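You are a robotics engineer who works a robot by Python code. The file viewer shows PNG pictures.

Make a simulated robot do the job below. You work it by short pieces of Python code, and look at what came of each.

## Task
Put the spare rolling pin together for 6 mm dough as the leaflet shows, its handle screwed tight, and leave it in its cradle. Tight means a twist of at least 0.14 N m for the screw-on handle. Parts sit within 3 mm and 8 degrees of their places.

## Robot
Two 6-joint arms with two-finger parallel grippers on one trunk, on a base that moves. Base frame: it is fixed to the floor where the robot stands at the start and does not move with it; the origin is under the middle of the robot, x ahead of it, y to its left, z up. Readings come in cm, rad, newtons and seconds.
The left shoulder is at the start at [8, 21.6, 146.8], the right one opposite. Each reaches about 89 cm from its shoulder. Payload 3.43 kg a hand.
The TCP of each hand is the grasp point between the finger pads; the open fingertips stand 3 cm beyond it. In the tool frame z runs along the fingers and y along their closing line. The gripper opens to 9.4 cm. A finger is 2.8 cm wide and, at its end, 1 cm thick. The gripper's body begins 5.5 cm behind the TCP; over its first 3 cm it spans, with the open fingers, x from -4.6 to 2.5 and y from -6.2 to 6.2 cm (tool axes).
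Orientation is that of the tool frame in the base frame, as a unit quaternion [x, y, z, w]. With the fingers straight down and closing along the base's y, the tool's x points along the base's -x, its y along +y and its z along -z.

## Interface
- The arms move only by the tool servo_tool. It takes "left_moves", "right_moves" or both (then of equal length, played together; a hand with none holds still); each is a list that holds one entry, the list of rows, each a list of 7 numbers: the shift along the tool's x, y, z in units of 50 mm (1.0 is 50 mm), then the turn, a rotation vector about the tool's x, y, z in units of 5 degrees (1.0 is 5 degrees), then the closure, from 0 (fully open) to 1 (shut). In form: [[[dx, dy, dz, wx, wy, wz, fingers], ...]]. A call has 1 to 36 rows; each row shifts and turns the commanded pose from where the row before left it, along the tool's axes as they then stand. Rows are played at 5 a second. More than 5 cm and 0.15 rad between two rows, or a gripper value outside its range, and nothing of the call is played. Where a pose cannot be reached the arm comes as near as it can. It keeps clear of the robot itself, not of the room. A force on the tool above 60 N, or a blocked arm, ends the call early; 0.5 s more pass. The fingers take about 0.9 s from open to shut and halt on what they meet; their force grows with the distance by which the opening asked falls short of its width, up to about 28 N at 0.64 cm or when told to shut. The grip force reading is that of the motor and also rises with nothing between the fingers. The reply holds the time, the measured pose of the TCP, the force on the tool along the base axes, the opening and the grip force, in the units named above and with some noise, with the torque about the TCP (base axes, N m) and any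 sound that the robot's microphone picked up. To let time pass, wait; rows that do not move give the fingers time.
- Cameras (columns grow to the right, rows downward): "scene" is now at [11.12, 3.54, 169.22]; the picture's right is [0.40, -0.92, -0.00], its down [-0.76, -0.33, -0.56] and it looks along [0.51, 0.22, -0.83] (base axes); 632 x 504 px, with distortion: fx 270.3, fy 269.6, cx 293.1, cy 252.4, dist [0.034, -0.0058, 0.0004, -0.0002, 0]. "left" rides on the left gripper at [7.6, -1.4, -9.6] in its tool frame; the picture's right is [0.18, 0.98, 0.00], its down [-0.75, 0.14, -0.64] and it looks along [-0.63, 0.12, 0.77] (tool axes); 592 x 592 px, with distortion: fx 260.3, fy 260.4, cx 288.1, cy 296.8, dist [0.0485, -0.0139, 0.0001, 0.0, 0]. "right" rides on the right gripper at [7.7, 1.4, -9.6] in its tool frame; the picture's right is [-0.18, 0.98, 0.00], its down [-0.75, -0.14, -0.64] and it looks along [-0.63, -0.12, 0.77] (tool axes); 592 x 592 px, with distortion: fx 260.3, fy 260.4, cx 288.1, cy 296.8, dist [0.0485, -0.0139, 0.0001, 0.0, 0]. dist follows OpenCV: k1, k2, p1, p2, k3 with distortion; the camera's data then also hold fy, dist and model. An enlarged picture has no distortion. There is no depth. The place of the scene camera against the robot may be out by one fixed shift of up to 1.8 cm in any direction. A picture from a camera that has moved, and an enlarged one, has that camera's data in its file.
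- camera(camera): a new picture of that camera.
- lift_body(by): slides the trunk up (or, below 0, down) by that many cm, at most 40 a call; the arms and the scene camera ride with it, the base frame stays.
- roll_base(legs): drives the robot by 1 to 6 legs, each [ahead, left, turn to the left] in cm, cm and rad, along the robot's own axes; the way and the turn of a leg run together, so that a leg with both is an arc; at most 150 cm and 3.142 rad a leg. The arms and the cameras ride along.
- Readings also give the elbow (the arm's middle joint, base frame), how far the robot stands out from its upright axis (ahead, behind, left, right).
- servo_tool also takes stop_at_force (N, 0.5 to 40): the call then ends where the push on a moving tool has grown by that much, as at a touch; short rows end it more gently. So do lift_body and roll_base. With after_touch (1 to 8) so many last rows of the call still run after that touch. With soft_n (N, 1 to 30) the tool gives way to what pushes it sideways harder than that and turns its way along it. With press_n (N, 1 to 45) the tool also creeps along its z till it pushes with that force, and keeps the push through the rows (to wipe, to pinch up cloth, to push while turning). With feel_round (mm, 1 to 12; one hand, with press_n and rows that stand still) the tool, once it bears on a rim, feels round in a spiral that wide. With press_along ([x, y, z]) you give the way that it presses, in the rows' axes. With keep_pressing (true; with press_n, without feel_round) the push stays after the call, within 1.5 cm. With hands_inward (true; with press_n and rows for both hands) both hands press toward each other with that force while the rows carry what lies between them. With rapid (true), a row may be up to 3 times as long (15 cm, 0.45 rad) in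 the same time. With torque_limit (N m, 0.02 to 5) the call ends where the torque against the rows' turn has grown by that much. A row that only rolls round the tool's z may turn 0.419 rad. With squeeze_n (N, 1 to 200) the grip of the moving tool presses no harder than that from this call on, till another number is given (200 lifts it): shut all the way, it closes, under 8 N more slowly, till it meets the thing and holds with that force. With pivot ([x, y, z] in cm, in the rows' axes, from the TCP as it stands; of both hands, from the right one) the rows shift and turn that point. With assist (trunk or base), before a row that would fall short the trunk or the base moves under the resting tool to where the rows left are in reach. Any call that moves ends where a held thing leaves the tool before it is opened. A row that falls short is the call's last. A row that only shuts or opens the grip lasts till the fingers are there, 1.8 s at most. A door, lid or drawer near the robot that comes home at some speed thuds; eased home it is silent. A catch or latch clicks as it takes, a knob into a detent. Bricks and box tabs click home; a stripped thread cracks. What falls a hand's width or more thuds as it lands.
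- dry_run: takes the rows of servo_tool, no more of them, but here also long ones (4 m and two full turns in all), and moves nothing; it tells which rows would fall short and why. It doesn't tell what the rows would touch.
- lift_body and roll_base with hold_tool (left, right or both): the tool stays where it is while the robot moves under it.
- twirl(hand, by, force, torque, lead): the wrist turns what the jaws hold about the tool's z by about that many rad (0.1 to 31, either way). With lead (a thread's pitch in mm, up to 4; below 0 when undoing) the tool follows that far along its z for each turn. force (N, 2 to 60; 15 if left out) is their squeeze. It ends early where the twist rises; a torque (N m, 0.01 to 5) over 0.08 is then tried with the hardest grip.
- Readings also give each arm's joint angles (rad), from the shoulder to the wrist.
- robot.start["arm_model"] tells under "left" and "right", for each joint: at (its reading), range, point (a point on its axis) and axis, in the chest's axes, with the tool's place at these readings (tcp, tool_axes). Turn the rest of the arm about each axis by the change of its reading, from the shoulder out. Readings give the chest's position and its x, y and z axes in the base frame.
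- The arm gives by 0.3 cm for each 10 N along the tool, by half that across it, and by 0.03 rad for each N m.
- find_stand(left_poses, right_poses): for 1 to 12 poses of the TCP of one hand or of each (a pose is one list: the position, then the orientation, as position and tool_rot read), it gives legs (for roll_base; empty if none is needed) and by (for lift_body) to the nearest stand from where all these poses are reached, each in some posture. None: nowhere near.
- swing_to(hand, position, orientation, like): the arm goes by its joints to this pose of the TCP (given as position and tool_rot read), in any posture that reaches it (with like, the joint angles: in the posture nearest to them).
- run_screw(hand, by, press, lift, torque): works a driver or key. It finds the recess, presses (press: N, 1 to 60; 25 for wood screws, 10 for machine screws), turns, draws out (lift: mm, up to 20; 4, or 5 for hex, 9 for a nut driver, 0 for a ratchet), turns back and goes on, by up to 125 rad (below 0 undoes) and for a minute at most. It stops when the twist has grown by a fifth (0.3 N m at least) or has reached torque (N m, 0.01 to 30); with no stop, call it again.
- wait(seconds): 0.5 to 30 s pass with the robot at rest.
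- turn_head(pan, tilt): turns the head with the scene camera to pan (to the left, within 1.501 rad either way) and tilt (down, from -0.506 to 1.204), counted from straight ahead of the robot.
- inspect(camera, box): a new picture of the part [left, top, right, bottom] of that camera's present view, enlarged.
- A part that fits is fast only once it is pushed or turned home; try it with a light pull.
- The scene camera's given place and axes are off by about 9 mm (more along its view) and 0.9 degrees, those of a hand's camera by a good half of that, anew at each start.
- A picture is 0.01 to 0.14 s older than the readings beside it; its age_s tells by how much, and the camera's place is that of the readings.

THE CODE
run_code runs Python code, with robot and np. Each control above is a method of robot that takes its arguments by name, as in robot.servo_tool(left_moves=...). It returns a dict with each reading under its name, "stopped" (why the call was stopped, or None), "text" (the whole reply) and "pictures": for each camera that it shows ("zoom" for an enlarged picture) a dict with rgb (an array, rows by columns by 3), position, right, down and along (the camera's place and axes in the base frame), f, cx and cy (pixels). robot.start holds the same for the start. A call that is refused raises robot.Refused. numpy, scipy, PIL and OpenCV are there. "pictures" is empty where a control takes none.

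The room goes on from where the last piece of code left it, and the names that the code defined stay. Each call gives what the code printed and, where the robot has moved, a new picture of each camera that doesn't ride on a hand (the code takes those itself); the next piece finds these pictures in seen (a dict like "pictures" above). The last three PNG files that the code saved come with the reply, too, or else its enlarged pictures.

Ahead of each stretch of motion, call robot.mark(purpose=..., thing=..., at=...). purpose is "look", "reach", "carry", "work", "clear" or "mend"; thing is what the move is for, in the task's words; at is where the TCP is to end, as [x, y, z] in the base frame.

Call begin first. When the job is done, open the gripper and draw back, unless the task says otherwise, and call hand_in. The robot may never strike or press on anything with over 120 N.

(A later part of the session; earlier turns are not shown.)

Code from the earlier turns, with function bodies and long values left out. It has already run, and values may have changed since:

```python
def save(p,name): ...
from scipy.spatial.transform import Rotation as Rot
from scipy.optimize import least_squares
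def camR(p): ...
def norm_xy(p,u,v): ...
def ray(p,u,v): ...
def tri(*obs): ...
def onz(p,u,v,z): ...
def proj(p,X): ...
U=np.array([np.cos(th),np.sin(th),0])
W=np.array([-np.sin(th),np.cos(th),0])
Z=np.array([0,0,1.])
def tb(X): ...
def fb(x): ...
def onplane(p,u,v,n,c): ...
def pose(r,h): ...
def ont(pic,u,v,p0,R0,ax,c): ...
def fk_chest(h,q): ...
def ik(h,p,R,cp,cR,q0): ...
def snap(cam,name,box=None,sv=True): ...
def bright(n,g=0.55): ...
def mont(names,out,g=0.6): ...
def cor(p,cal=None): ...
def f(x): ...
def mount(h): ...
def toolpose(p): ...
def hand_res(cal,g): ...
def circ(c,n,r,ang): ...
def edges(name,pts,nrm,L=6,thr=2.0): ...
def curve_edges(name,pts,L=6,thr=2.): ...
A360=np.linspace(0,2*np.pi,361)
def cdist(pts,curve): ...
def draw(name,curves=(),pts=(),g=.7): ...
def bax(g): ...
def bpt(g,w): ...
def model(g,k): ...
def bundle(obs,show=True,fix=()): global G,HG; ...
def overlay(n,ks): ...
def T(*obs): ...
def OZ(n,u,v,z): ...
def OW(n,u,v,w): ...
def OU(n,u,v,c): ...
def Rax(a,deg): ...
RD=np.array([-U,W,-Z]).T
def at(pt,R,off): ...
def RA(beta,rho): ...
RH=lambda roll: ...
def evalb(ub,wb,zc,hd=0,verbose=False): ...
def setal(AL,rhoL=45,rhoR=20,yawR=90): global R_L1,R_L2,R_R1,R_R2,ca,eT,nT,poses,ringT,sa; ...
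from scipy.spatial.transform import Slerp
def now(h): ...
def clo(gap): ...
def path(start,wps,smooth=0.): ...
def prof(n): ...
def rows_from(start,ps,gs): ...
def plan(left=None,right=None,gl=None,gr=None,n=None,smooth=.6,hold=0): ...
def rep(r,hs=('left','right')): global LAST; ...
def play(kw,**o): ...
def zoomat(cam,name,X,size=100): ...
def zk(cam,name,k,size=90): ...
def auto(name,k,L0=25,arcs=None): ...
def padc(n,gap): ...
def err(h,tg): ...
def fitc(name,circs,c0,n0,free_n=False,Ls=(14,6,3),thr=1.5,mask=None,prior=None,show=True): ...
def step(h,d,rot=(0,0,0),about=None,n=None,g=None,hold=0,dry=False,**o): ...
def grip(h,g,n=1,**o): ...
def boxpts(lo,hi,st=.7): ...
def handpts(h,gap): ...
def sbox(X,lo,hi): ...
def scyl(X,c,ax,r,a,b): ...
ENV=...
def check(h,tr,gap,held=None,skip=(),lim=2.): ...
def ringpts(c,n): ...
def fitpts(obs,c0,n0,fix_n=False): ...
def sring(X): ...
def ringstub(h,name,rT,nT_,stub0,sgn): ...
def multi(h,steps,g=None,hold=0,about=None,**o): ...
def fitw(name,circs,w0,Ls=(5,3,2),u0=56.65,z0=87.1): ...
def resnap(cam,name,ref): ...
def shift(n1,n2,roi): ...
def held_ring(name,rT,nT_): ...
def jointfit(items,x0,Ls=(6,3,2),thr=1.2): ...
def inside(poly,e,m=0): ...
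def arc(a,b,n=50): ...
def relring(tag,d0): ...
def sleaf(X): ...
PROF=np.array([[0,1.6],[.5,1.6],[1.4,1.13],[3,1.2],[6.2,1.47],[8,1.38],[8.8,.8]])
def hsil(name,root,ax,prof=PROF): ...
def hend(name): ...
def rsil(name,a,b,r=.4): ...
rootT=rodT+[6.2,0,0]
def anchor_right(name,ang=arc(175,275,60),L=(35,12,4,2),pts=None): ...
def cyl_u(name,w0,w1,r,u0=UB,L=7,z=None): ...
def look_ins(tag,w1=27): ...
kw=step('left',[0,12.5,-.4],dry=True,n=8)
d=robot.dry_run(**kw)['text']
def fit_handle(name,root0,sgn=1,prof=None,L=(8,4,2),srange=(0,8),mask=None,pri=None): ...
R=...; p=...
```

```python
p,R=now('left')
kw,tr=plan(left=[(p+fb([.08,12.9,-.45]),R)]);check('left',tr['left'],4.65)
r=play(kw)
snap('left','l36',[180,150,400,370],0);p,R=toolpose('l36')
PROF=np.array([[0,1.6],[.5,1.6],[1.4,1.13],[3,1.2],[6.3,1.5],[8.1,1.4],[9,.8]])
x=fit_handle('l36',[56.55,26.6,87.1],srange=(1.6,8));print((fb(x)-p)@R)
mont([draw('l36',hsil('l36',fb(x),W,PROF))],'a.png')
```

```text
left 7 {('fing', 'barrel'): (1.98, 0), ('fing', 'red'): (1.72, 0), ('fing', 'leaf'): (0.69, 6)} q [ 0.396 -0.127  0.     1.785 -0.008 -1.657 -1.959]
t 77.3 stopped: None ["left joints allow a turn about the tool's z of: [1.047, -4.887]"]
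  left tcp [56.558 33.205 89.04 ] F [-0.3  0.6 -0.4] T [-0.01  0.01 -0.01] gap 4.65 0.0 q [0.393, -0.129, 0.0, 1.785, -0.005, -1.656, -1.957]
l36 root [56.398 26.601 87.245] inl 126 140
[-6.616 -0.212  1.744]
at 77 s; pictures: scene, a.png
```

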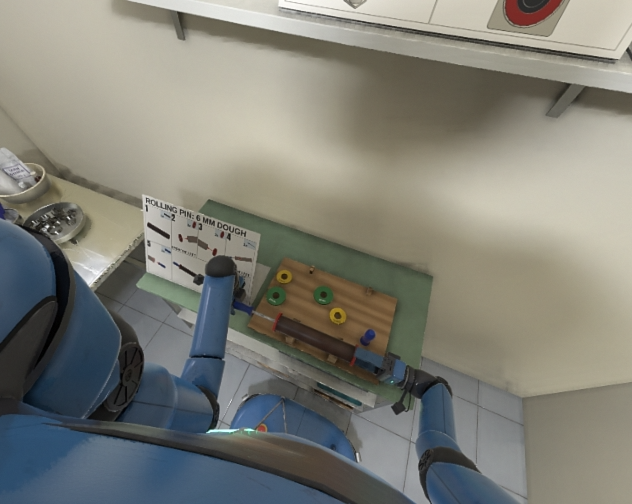

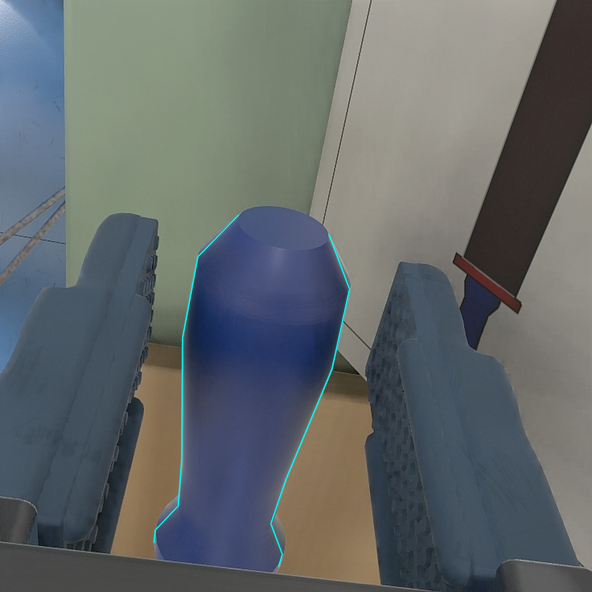

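```python
r=multi('left',[[-.15,0,0,0,0,-.35]],g=clo(3.6))
r=grip('left',1,squeeze_n=200)
snap('left','l37',[180,150,400,370],0);p,R=toolpose('l37');x=fit_handle('l37',[56.5,26.6,87.2],srange=(1.6,8));print((fb(x)-p)@R)
look_ins('37',24)
robot.mark(purpose='work',thing='axle into the barrel',at=(p-8.5*W).tolist())
r=multi('left',[[0,-.5,.015]]*4+[[0,-.5,0]]*11,stop_at_force=4)
look_ins('38',19.2)
snap('right','r38z',[222,200,342,320],0);zoomat('scene','s38r',fb([[56.7,-8,87.2]]),40);mont(['r38z','s38r'],'b.png')
```

```text
t 78.4 stopped: None ["left joints allow a turn about the tool's z of: [1.047, -4.887]"]
  left tcp [56.491 33.116 88.845] F [-0.6  0.3 -0.3] T [-0.02  0.01 -0.02] gap 3.83 0.1 q [0.394, -0.133, 0.0, 1.789, -0.007, -1.655, -1.967]
t 79.0 stopped: None ["left joints allow a turn about the tool's z of: [1.047, -4.887]"]
  left tcp [56.384 33.109 88.813] F [-0.1 -0.2  0. ] T [0.02 0.04 0.01] gap 2.89 27.9 q [0.393, -0.133, 0.0, 1.791, -0.007, -1.656, -1.965]
l37 root [56.352 26.657 87.058] inl 115 131
[-6.469 -0.014  1.693]
right F [ 0.629 -1.107 -0.2  ]
s37 w 17 10 u [56.545 56.541] dr [ 0.015 -0.024]
s37 w 19 24 u [56.535 56.523] dr [-0.029 -0.029]
t 83.0 stopped: None ["left joints allow a turn about the tool's z of: [1.222, -4.712]"]
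  left tcp [56.443 25.49  89.048] F [1.3 0.3 3.5] T [-0.01 -0.03  0.09] gap 2.88 27.6 q [0.152, -0.19, 0.0, 1.845, -0.005, -1.653, -1.721]
right F [-0.215 -1.911  0.5  ]
s38 w 17 10 u [56.529 56.537] dr [ 0.013 -0.025]
s38 w 19 19.2 u [56.633 56.595] dr [-0.125 -0.158]
at 83 s; pictures: scene, a.png, b.png
```

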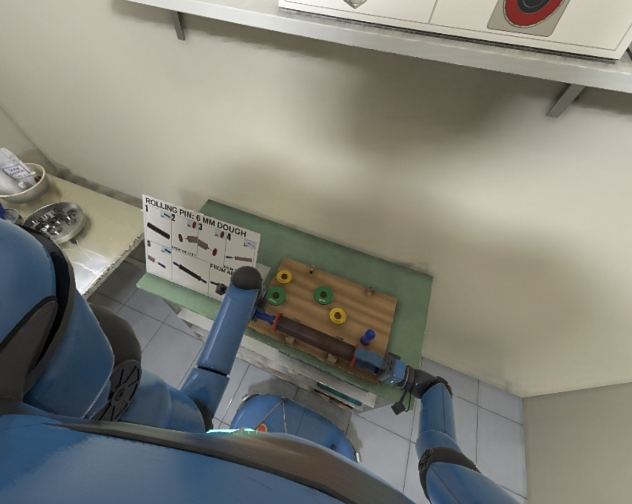

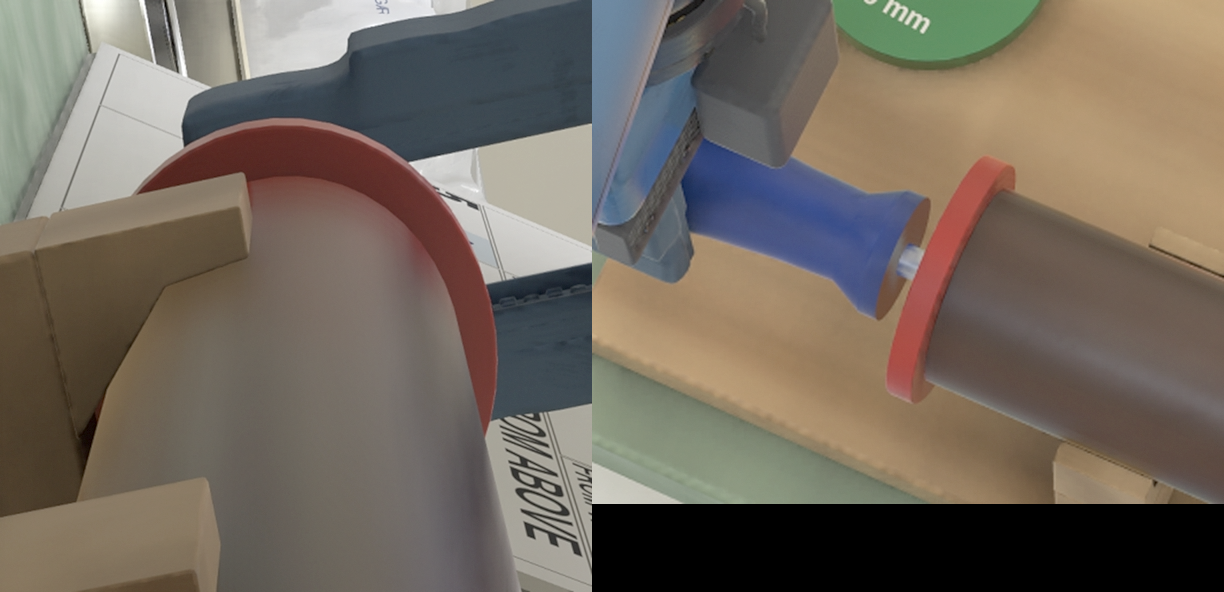

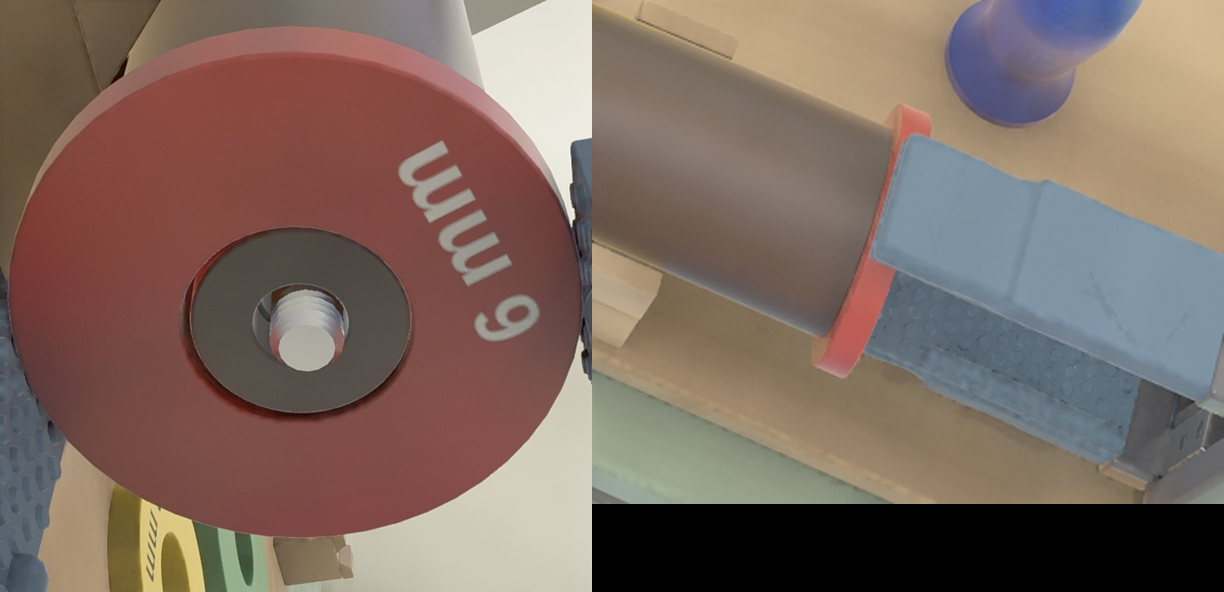

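```python
out=fitw('s38',[(0,1.6)],19.05,z0=87.2,u0=56.55);gap=tb(out[0])[1]-18.03;print(gap)
r=multi('left',[[.04,-.3,.13],[0,-.35,0],[0,-(gap-.65-.12),0],[0,-.08,0],[0,-.08,0]],hold=3)
look_ins('39',19.2);out=fitw('s39',[(0,1.6),(.5,1.6)],18.1,z0=87.25,u0=56.55)
snap('right','r39z',[222,200,342,320],0);mont(['r39z','s39'],'a.png')
```

```text
s38 c [56.517 19.046 87.2  ] n [-0.  1.  0.] inl 138 / 140
1.015673243100192
t 84.6 stopped: None ["left joints allow a turn about the tool's z of: [1.222, -4.538]"]
  left tcp [56.384 24.624 89.028] F [0.8 0.9 0.1] T [ 0.03 -0.01  0.04] gap 2.88 28.6 q [0.117, -0.192, 0.0, 1.848, -0.007, -1.656, -1.688]
right F [ 0.13  -0.658 -0.2  ]
s39 w 17 10 u [56.53  56.541] dr [ 0.015 -0.026]
too many indices for array: array is 1-dimensional, but 2 were indexed
s39 c [56.511 18.078 87.25 ] n [-0.  1.  0.] inl 93 / 142
at 85 s; pictures: scene, a.png
```

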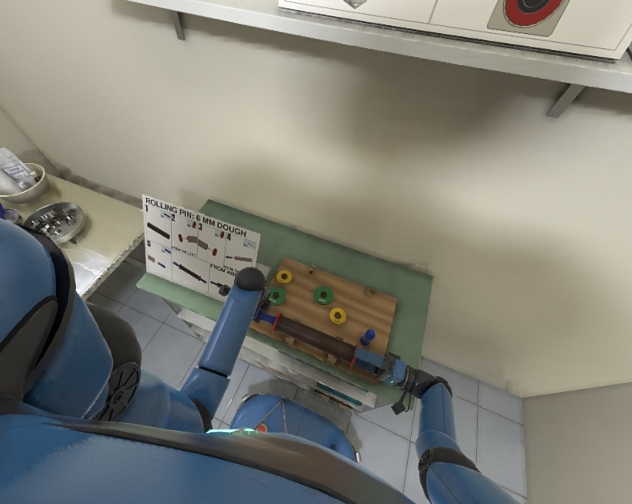

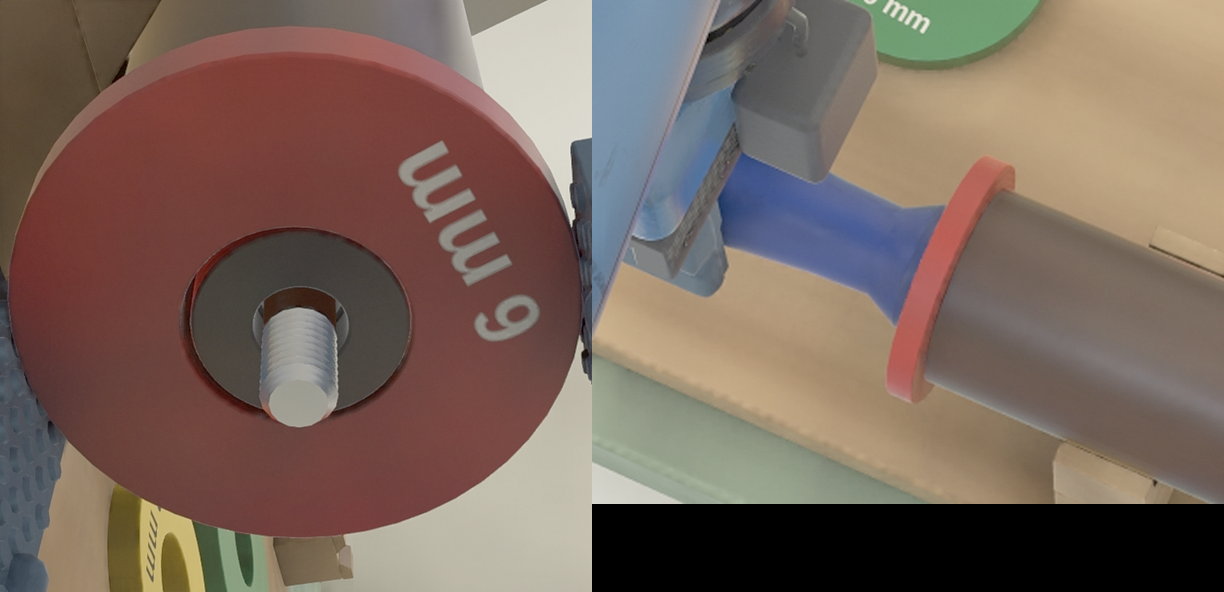

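```python
cs_,_=fitpts([('r39z',0,1.19,[(192,320),(410,322),(300,229),(262,407),(345,404)]),('r39z',0,.535,[(252,326),(349,326),(300,286)])],fb([56.6,-7.35,87.28]),W,True)
for dw in (1.15,1.25,1.35): print(dw,tb(onplane(cor('r39z'),300,403,W,cs_@W-dw)-cs_))
robot.mark(purpose='clear',thing='right 6 mm ring',at=(now('right')[0]-3*W).tolist())
r=grip('right',clo(7.5))
r=multi('right',[[0,-1,0],[0,-2,.2]])
zoomat('scene','s40',fb([[58.5,-8,87.2]]),42);zoomat('right','r40',fb([[56.6,-7.8,87.28]]),100);mont(['r40','s40'],'a.png')
out=fitw('s40',[(0,3.1),(-.6,3.1)],-6.75,z0=87.2)
print('handle',T(('s_b',412,178),('r_h',384,336),('s17',382,19)),OZ('s17',324,92,81.9))
hT=np.array([0,0,6.0])
p,R=now('right');sl=Slerp([0,1],Rot.from_matrix([R,RD]))
tgH=(fb([63.95,-9.8,94.6]),RD)
wps=[(fb([57.5,-15,92]),sl(.25).as_matrix()),(fb([62,-12.5,96]),sl(.75).as_matrix()),tgH]
kw,tr=plan(right=wps,smooth=.5)
for row in kw['right_moves'][0][4:]: row[6]=clo(4.8)
del ENV['rhand'];ENV['tip']=lambda X:scyl(X,[56.65,87.28],1,.4,-8.7,-7)
d=robot.dry_run(**kw)['text'];print(d);check('right',tr['right'],7.5,lim=3);check('right',tr['right'],4.8,lim=3)
```

```text
c [56.564 -7.282 87.284] n [-0.  1.  0.] res [-0.1  0.7  1.   0.4 -1.1 -0.1 -0.5 -1.6]
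1.15 [ 0.183 -1.15  -0.032]
1.25 [ 0.11  -1.25  -0.016]
1.35 [ 0.037 -1.35  -0.   ]
t 85.4 stopped: None ["right joints allow a turn about the tool's z of: [3.665, -2.094]"]
  right tcp [56.6   -9.792 87.207] F [-0.2  0.3 -0.1] T [0.   0.   0.01] gap 7.52 0.0 q [0.276, 0.145, 0.0, 0.686, 1.384, -1.775, -0.761]
t 86.3 stopped: None ["right joints allow a turn about the tool's z of: [3.665, -2.094]"]
  right tcp [ 56.747 -12.781  87.611] F [ 0.2  0.6 -0.2] T [-0.02  0.01  0.01] gap 7.52 0.1 q [0.372, 0.175, 0.0, 0.654, 1.316, -1.843, -0.778]
s40 c [56.59  -6.689 87.2  ] n [-0.  1.  0.] inl 134 / 210
handle (array([63.883, -9.722, 90.137]), [0.06, 0.09, 0.05]) [63.855 -9.779 81.9  ]
every row is in reach
right 15 {('fing', 'board'): (1.2, 0), ('fing', 'table'): (2.3, 0), ('fing', 'red'): (2.63, 0), ('body', 'board'): (2.79, 0), ('fing', 'tip'): (2.92, 1), ('fing', 'handle'): (2.47, 14)} q [-0.33   0.073  0.     1.748 -0.    -1.821  0.329]
right 15 {('fing', 'board'): (2.55, 0), ('fing', 'barrel'): (2.63, 0), ('fing', 'red'): (2.44, 0), ('fing', 'tip'): (1.87, 0), ('body', 'board'): (2.79, 0), ('fing', 'handle'): (1.45, 14)} q [-0.33   0.073  0.     1.748 -0.    -1.821  0.329]
at 86 s; pictures: scene, a.png
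```

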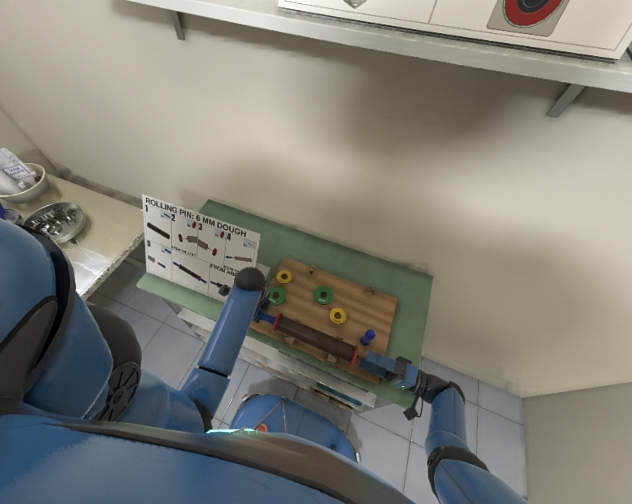

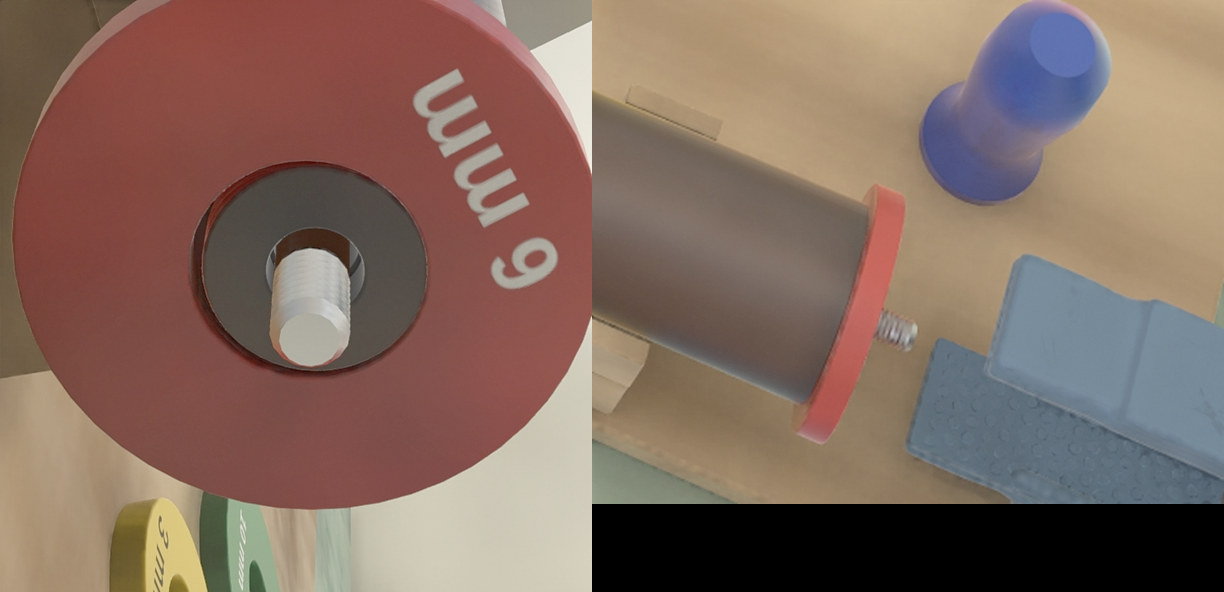

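```python
robot.mark(purpose='reach',thing='screw-on handle',at=fb([63.9,-9.8,87.6]).tolist())
r=play(kw);err('right',tgH)
snap('right','r41',[170,110,410,350],0);zoomat('right','r41t',fb([[56.65,-8,87.28]]),60)
def fit_h3(name,root0,ax,srange=(.1,8),free=False,L=(10,5,2),mask=None,pri=None):
    ss=np.linspace(*srange,70);pr=np.c_[ss,np.interp(ss,PROF[:,0],PROF[:,1])];x=np.zeros(5 if free else 3)
    a=np.cross(ax,U);a/=np.linalg.norm(a);b=np.cross(ax,a)
    geo=lambda x:(root0+x[:3],(lambda n:n/np.linalg.norm(n))(ax+(a*x[3]+b*x[4] if free else 0)))
    for l in L:
        E=[curve_edges(name,c,l,1.2) for c in hsil(name,*geo(x),pr)]
        if mask: E=[e[mask(e)] for e in E]
        s=least_squares(lambda x:np.concatenate([cdist(e,c) for e,c in zip(E,hsil(name,*geo(x),pr)) if len(e)]+([pri(*geo(x))] if pri else [])),x,loss='cauchy',f_scale=max(.7,l/5));x=s.x
    print(name,'root',tb(geo(x)[0]),'ax',tb(geo(x)[1]),'inl',(abs(s.fun)<1.2).sum(),len(s.fun));return geo(x)
c0=fb([63.87,-9.78,81.58])
mont([draw('r41',hsil('r41',c0,Z,PROF)+[proj(cor('r41'),circ(c0+9*Z,Z,.8,A360)),proj(cor('r41'),circ(c0,Z,1.6,A360))]),'r41t'],'a.png')
```

```text
t 89.5 stopped: None ["right joints allow a turn about the tool's z of: [2.618, -3.316]"]
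  right tcp [63.895 -9.667 94.512] F [-0.4  0.5  0.5] T [-0.03 -0.   -0.03] gap 4.83 0.0 q [-0.332, 0.072, 0.0, 1.747, 0.0, -1.817, 0.326]
  err pos [-0.055  0.133 -0.088] rot deg [ 0.065 -0.101  0.181]
at 90 s; pictures: scene, a.png
```

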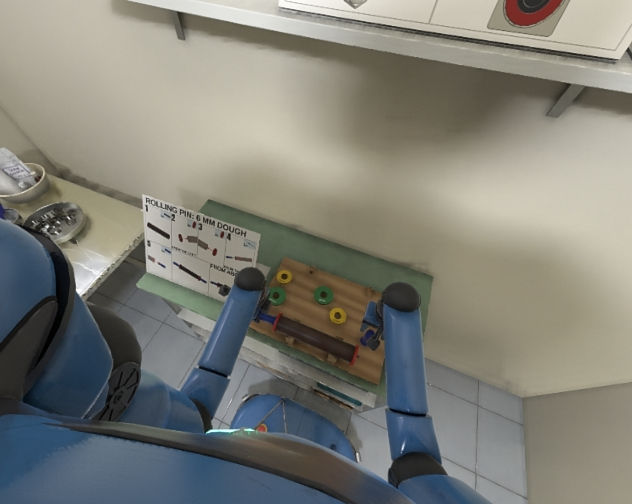

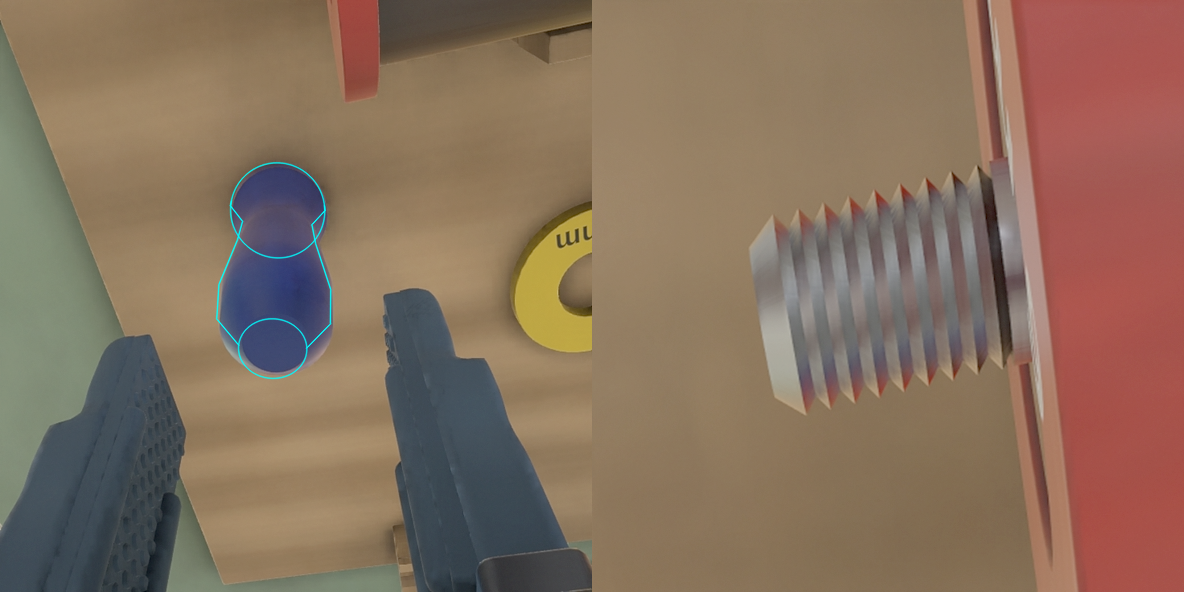

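```python
zoomat('right','r41z',[c0,c0+9*Z],100)
print(OZ('r41',274,345,90.4),OZ('r41',274,345,90.6),OZ('r41t',172,320,87.28),OZ('r41t',404,267,87.28),OZ('r41t',430,262,87.28))
ct,_,cs,E=fitc('r41z',[(0,.8)],fb([63.8,-9.75,90.45]),Z,Ls=(10,5,2))
cbs,_,cs2,E2=fitc('r41z',[(0,1.6,arc(110,250))],c0,Z,Ls=(10,5,2),prior=lambda c,n:np.array([(c[2]-81.55)*30]*20))
mont([draw('r41z',cs+cs2,E+E2)],'a.png')
```

```text
[63.873 -9.741 90.4  ] [63.759 -9.714 90.6  ] [56.625 -8.61  87.28 ] [56.631 -7.446 87.28 ] [56.636 -7.318 87.28 ]
r41z c [63.909 -9.712 90.293] n [0. 0. 1.] inl 111 / 112
r41z c [63.9  -9.71 81.55] n [0. 0. 1.] inl 68 / 70
at 90 s; pictures: a.png
```

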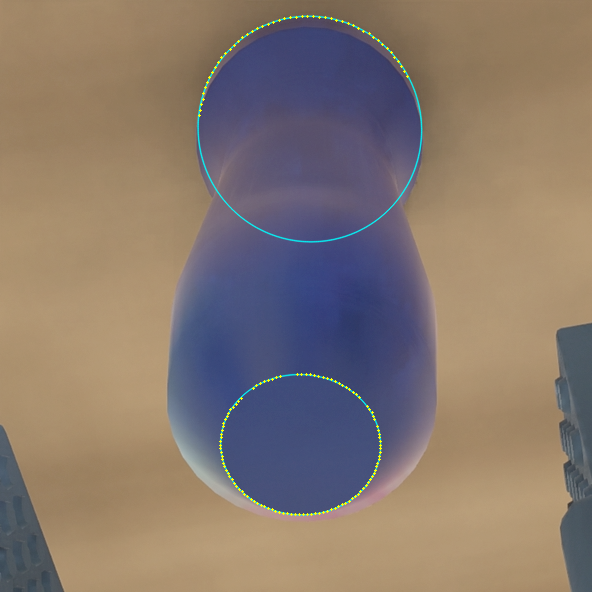

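```python
r=multi('right',[[.01,-.045,-1],[0,0,-2],[0,0,-2],[0,0,-1.3],[0,0,-.65]])
def hfit(name,hT0=np.array([0,0,6.]),axT0=np.array([0,0,-1.])):
    snap('right',name,[195,195,375,375],0);p,R=toolpose(name)
    geo=lambda x:(p+R@x[:3],R@np.array([x[3],x[4],-1])/np.linalg.norm([x[3],x[4],1]))
    def cc(x,o,r,a):
        c,n=geo(x);e1=R[:,0]-n*(n@R[:,0]);e1/=np.linalg.norm(e1);e2=np.cross(e1,n);return c+n*o+r*(np.outer(np.cos(a),e1)+np.outer(np.sin(a),e2))
    return cc
cc=hfit('r42');x=np.array([0,0,6,0,0.])
mont([draw('r42',[proj(cor('r42'),cc(x,o,rr,A360)) for o,rr in((0,1.6),(8.78,.8))]),'r42'],'a.png')
```

```text
t 90.8 stopped: None ["right joints allow a turn about the tool's z of: [2.618, -3.316]"]
  right tcp [63.938 -9.786 87.599] F [-0.3  0.6 -0.3] T [-0.01 -0.03 -0.01] gap 4.83 0.1 q [-0.328, 0.066, 0.0, 1.536, 0.002, -1.6, 0.323]
at 91 s; pictures: scene, a.png
```

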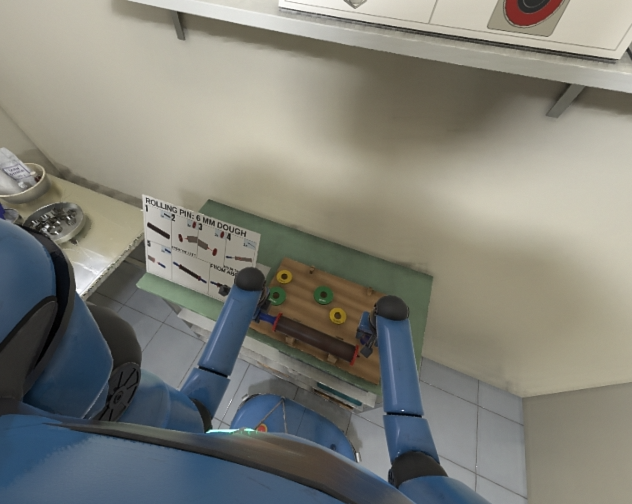

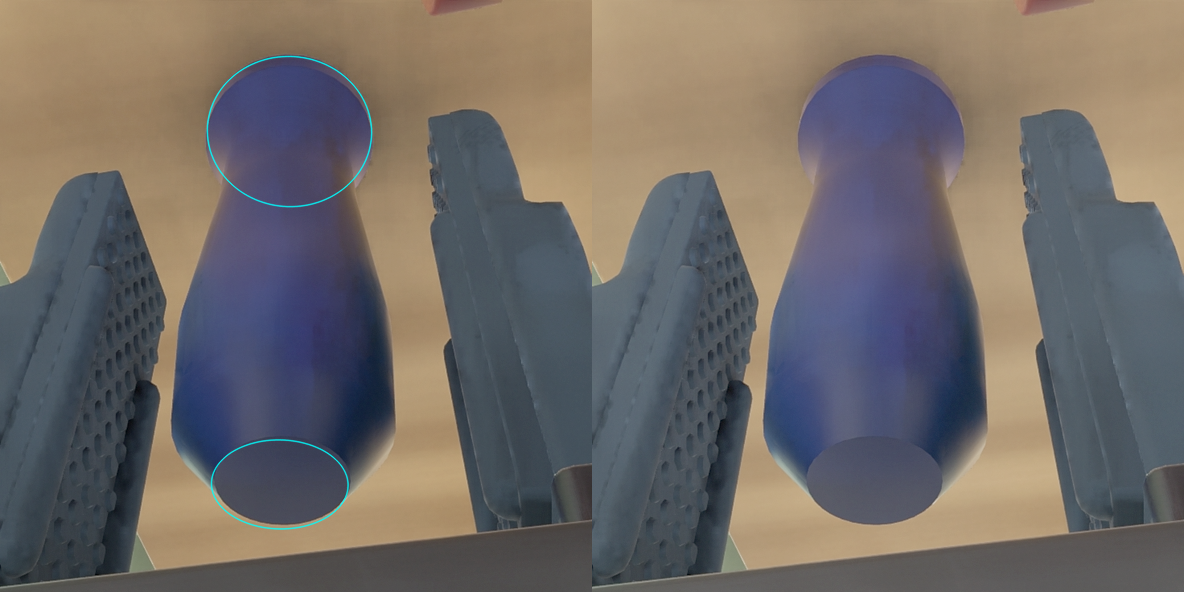

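```python
def hpose(name,x0):
    cc=hfit(name)
    items=[(name,lambda x,a:cc(x,0,1.6,a),arc(-55,55),None,1),(name,lambda x,a:cc(x,.5,1.6,a),arc(-110,-80,12),None,1),(name,lambda x,a:cc(x,8.78,.8,a),A360[::4],None,1)]
    return jointfit(items,x0,Ls=(7,4,2))
xh,ims=hpose('r42',[0,0,6,0,0.])
r=grip('right',1,squeeze_n=14)
xh,ims=hpose('r43',xh);mont(ims,'a.png')
del ENV['handle']
t=A360[::30];hpts=np.concatenate([np.c_[1.6*np.cos(t),1.6*np.sin(t),np.full(len(t),z)] for z in (6,5,3)]),0
p,R=now('right');R_S=RH(-90);sl=Slerp([0,1],Rot.from_matrix([R,R_S]))
tgS=at([56.63,-12.6,87.28],R_S,hT)
wps=[at([63.9,-10.3,84],sl(.04).as_matrix(),hT),at([61.5,-13.5,87.5],sl(.55).as_matrix(),hT),tgS]
kw,tr=plan(right=wps,smooth=.3);d=robot.dry_run(**kw)['text'];print(d);check('right',tr['right'],3,hpts,lim=3)
```

```text
x [ 0.007  0.003  6.063 -0.002  0.003] inl 151 152
t 92.2 stopped: None ["right joints allow a turn about the tool's z of: [2.618, -3.316]"]
  right tcp [63.942 -9.815 87.55 ] F [ 0.  -0.2 -0.1] T [ 0.02 -0.01  0.  ] gap 2.88 12.1 q [-0.328, 0.066, 0.0, 1.534, 0.002, -1.599, 0.323]
x [ 0.051 -0.004  6.015 -0.003  0.002] inl 150 153
every row is in reach
right 15 {('fing', 'red'): (2.78, 0), ('held', 'board'): (0.89, 0), ('held', 'table'): (1.99, 0), ('body', 'table'): (2.28, 14), ('fing', 'board'): (2.92, 14)} q [ 0.536  0.33   0.     0.388  1.149 -1.914 -0.926]
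at 92 s; pictures: scene, a.png
```

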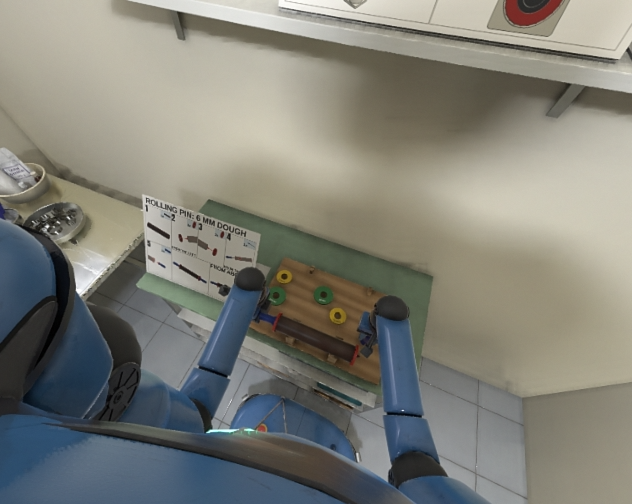

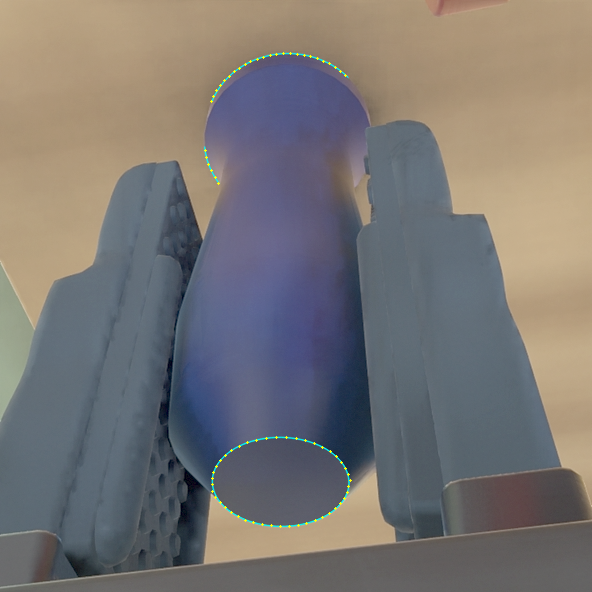

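```python
tgS=at([56.63,-11.7,87.28],R_S,hT);wps[-1]=tgS
kw,tr=plan(right=wps,smooth=.3);d=robot.dry_run(**kw)['text'];print(d);check('right',tr['right'],3,hpts,lim=3)
assert d.startswith('every')
robot.mark(purpose='carry',thing='screw-on handle',at=at([56.63,-8.5,87.28],R_S,hT)[0].tolist())
r=play(kw);err('right',tgS)
xh,ims=hpose('r44',xh)
zoomat('scene','s44',fb([[56.7,-10,87.2]]),40);snap('right','r44z',[235,165,335,265],0)
mont([overlay('r44z',['BR.s','BR.b']),'s44'],'a.png');mont(ims,'b.png')
```

```text
every row is in reach
right 15 {('fing', 'red'): (2.78, 0), ('held', 'board'): (0.89, 0), ('held', 'table'): (1.99, 0), ('fing', 'board'): (2.78, 14), ('body', 'table'): (2.28, 14)} q [ 0.512  0.295  0.     0.452  1.178 -1.911 -0.892]
t 95.9 stopped: None ["right joints allow a turn about the tool's z of: [3.84, -2.094]"]
  right tcp [ 56.422 -17.699  87.322] F [-0.  -0.1  0.5] T [0.02 0.03 0.01] gap 2.88 12.2 q [0.511, 0.272, 0.0, 0.494, 1.19, -1.913, -0.866]
  err pos [-0.208  0.001  0.042] rot deg [ 0.008  0.333 -0.3  ]
x [ 0.069 -0.003  6.028 -0.005  0.002] inl 148 153
at 96 s; pictures: scene, a.png, b.png
```

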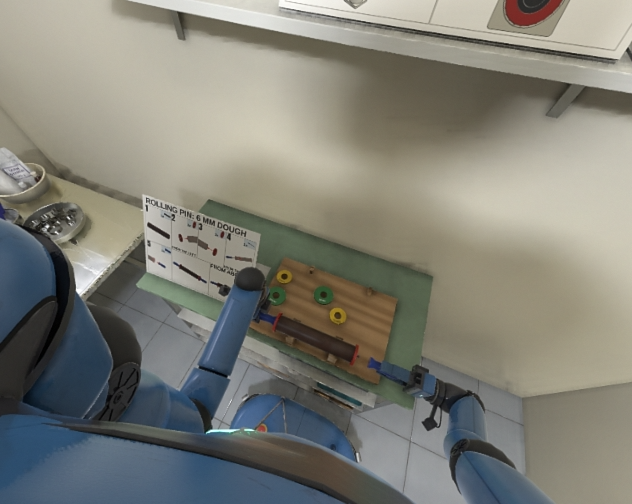

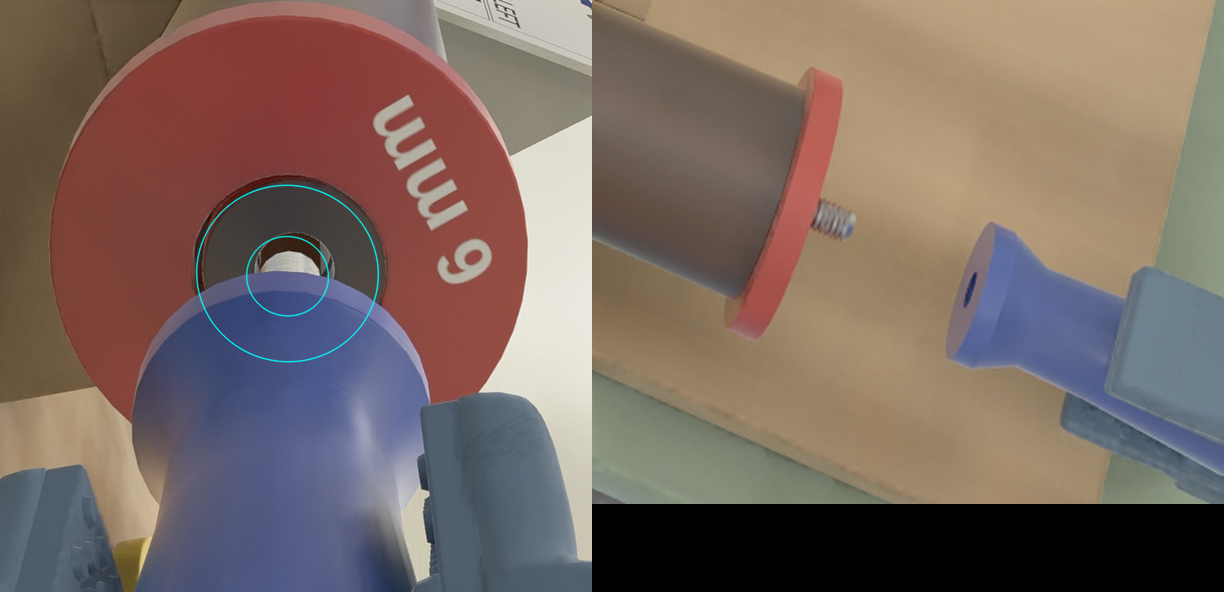

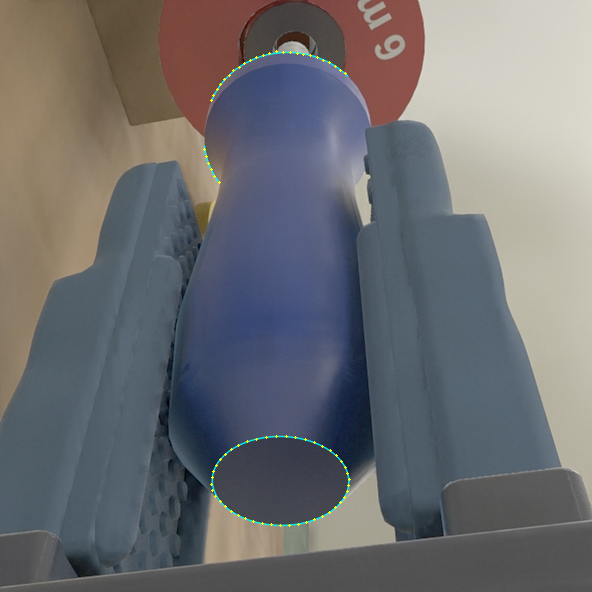

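```python
cr40,_,_,_=fitc('r40',[(0,3.1),(0,1.268)],fb([56.6,-7.3,87.3]),W,Ls=(25,10,4,2))
tipoff=tb(onplane(cor('r40'),309,340,W,cr40@W-1.29)-cr40);print('tip - ring centre (right cam)',tipoff)
def relh(tag,d0):
    rn,sn='r'+tag+'z','s'+tag+'z'
    snap('right',rn,[225,170,345,290],0);zoomat('scene',sn,fb([[56.7,-9,87.2]]),40)
    p,R=toolpose(rn);cf=p+R@xh[:3];pc=cor(rn)
    pr=lambda o,r:proj(pc,circ(cf+o*W,W,r,A360))
    vis=lambda e:(~inside(pr(0,1.6),e,-4)&~inside(pr(-.5,1.6),e,-4))
    cb=lambda x:fb([x[3],x[4],87.21])
    items=[(rn,lambda x,a:circ(cf+fb(x[:3]),W,3.1,a),arc(85,265,80),vis,1),(rn,lambda x,a:circ(cf+fb(x[:3]),W,1.268,a),arc(120,240,30),vis,.3),
      (sn,lambda x,a:circ(cb(x),W,3.1,a),arc(170,350),None,1),(sn,lambda x,a:circ(cb(x)+.6*W,W,3.1,a),arc(150,380),None,1),
      (sn,lambda x,a:circ(cb(x)-fb(x[:3]),W,1.6,a),A360[::4] if d0[1]>2 else arc(165,375),None,1)]
    x,ims=jointfit(items,list(d0)+[56.59,-7.29],Ls=(8,4,2));mont(ims,'a.png');return x
x=relh('44',[.15,4.4,0])
print('scene tip',OZ('s44',260,228,87.27),'hole',OZ('s44',378,291,87.27))
cyl_u('s44',-7.7,-8.4,.38,u0=56.65,z=87.27,L=4)
```

```text
r40 c [56.668 -7.253 87.39 ] n [-0.  1.  0.] inl 184 / 215
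tip - ring centre (right cam) [ 0.058 -1.29   0.034]
x [ 0.165  4.199 -0.004 56.607 -7.318] inl 247 282
scene tip [56.647 -8.644 87.27 ] hole [ 56.382 -11.505  87.27 ]
s44 w -7.7 -8.4 u [56.648 56.638] dr [0.022 0.02 ]
at 96 s; pictures: a.png
```

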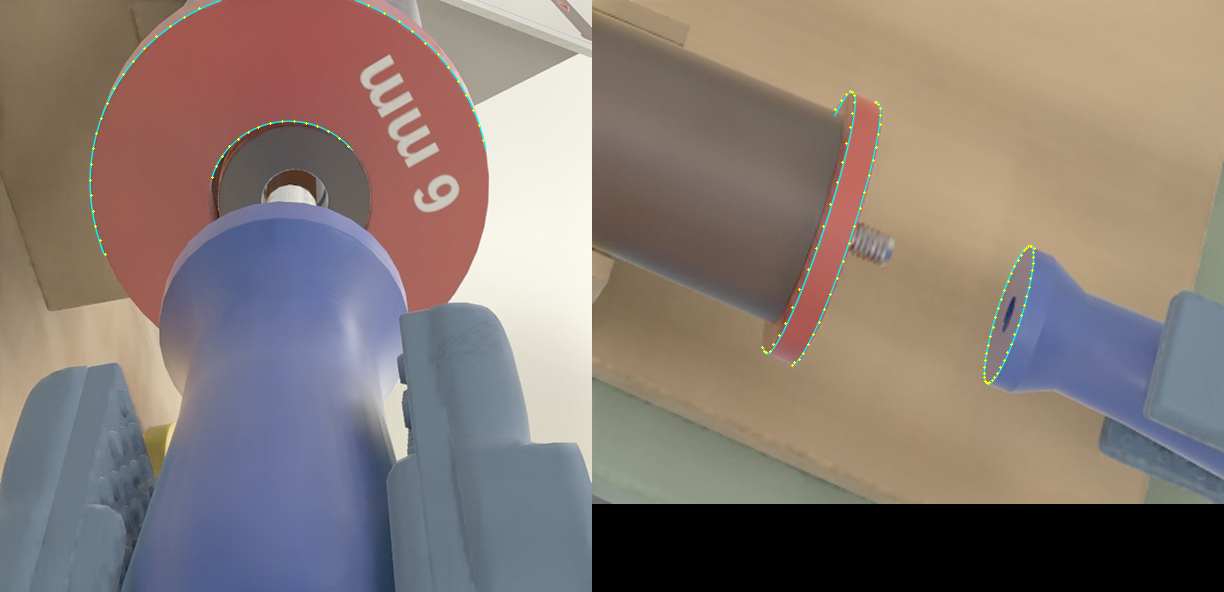

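```python
r=multi('right',[[.19,1.2,.03],[0,1.,0],[0,.45,0]])
x=relh('45',[-.04,1.55,-.03]);print('to tip',x[:3]+tipoff)
```

```text
t 96.8 stopped: None ["right joints allow a turn about the tool's z of: [3.84, -2.094]"]
  right tcp [ 56.761 -14.984  87.398] F [-0.7 -0.3 -1.3] T [ 0.01  0.02 -0.02] gap 2.88 11.6 q [0.436, 0.213, 0.0, 0.592, 1.258, -1.874, -0.808]
x [-0.051  1.592 -0.003 56.618 -7.322] inl 218 256
to tip [0.007 0.302 0.03 ]
at 97 s; pictures: scene, a.png
```

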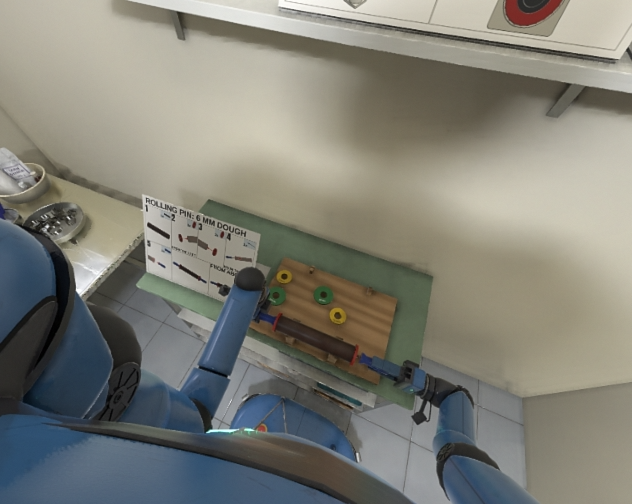

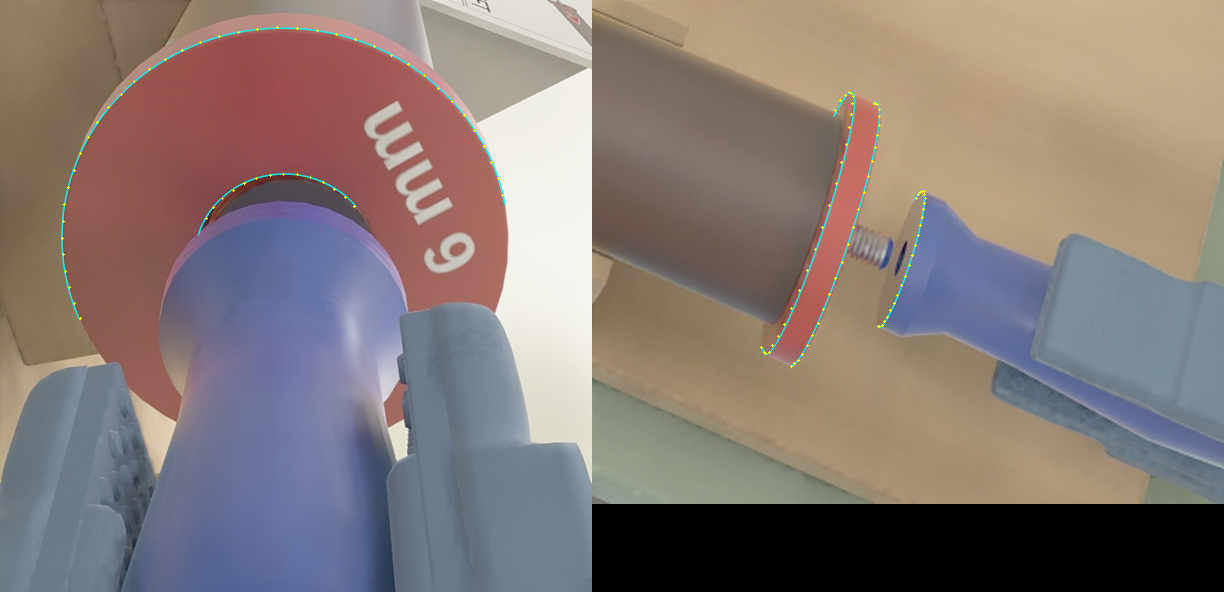

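```python
robot.mark(purpose='work',thing='screw-on handle',at=(now('right')[0]+1.55*W).tolist())
r=multi('right',[[0,.15,.03]]+[[0,.1,0]]*12,stop_at_force=3.5)
print('left F',tb(r['left_ft_force']))
p,R=now('right')
x=relh('46',[-.05,1.59-(tb(p)[1]+14.98),-.03]);print('to tip',x[:3]+tipoff)
```

```text
t 99.9 stopped: stopped in row 13 (right hand): the force on the tool changed by as much as was asked; the commanded pose now lies on the row's line, as far along as the tool got ["right joints allow a turn about the tool's z of: [3.665, -2.094]", "stopped in row 13 (right hand): the force on the tool changed by as much as was asked; the commanded pose now lies on the row's line, as far along as the tool got"]
  right tcp [ 56.716 -13.922  87.3  ] F [-0.2 -0.6 -0.6] T [ 0.06  0.02 -0.03] gap 2.88 12.1 q [0.407, 0.195, 0.0, 0.618, 1.286, -1.859, -0.792]
left F [1.073 1.26  0.9  ]
x [-0.074  0.558 -0.042 56.583 -7.315] inl 188 229
to tip [-0.016 -0.732 -0.008]
at 100 s; pictures: scene, a.png
```

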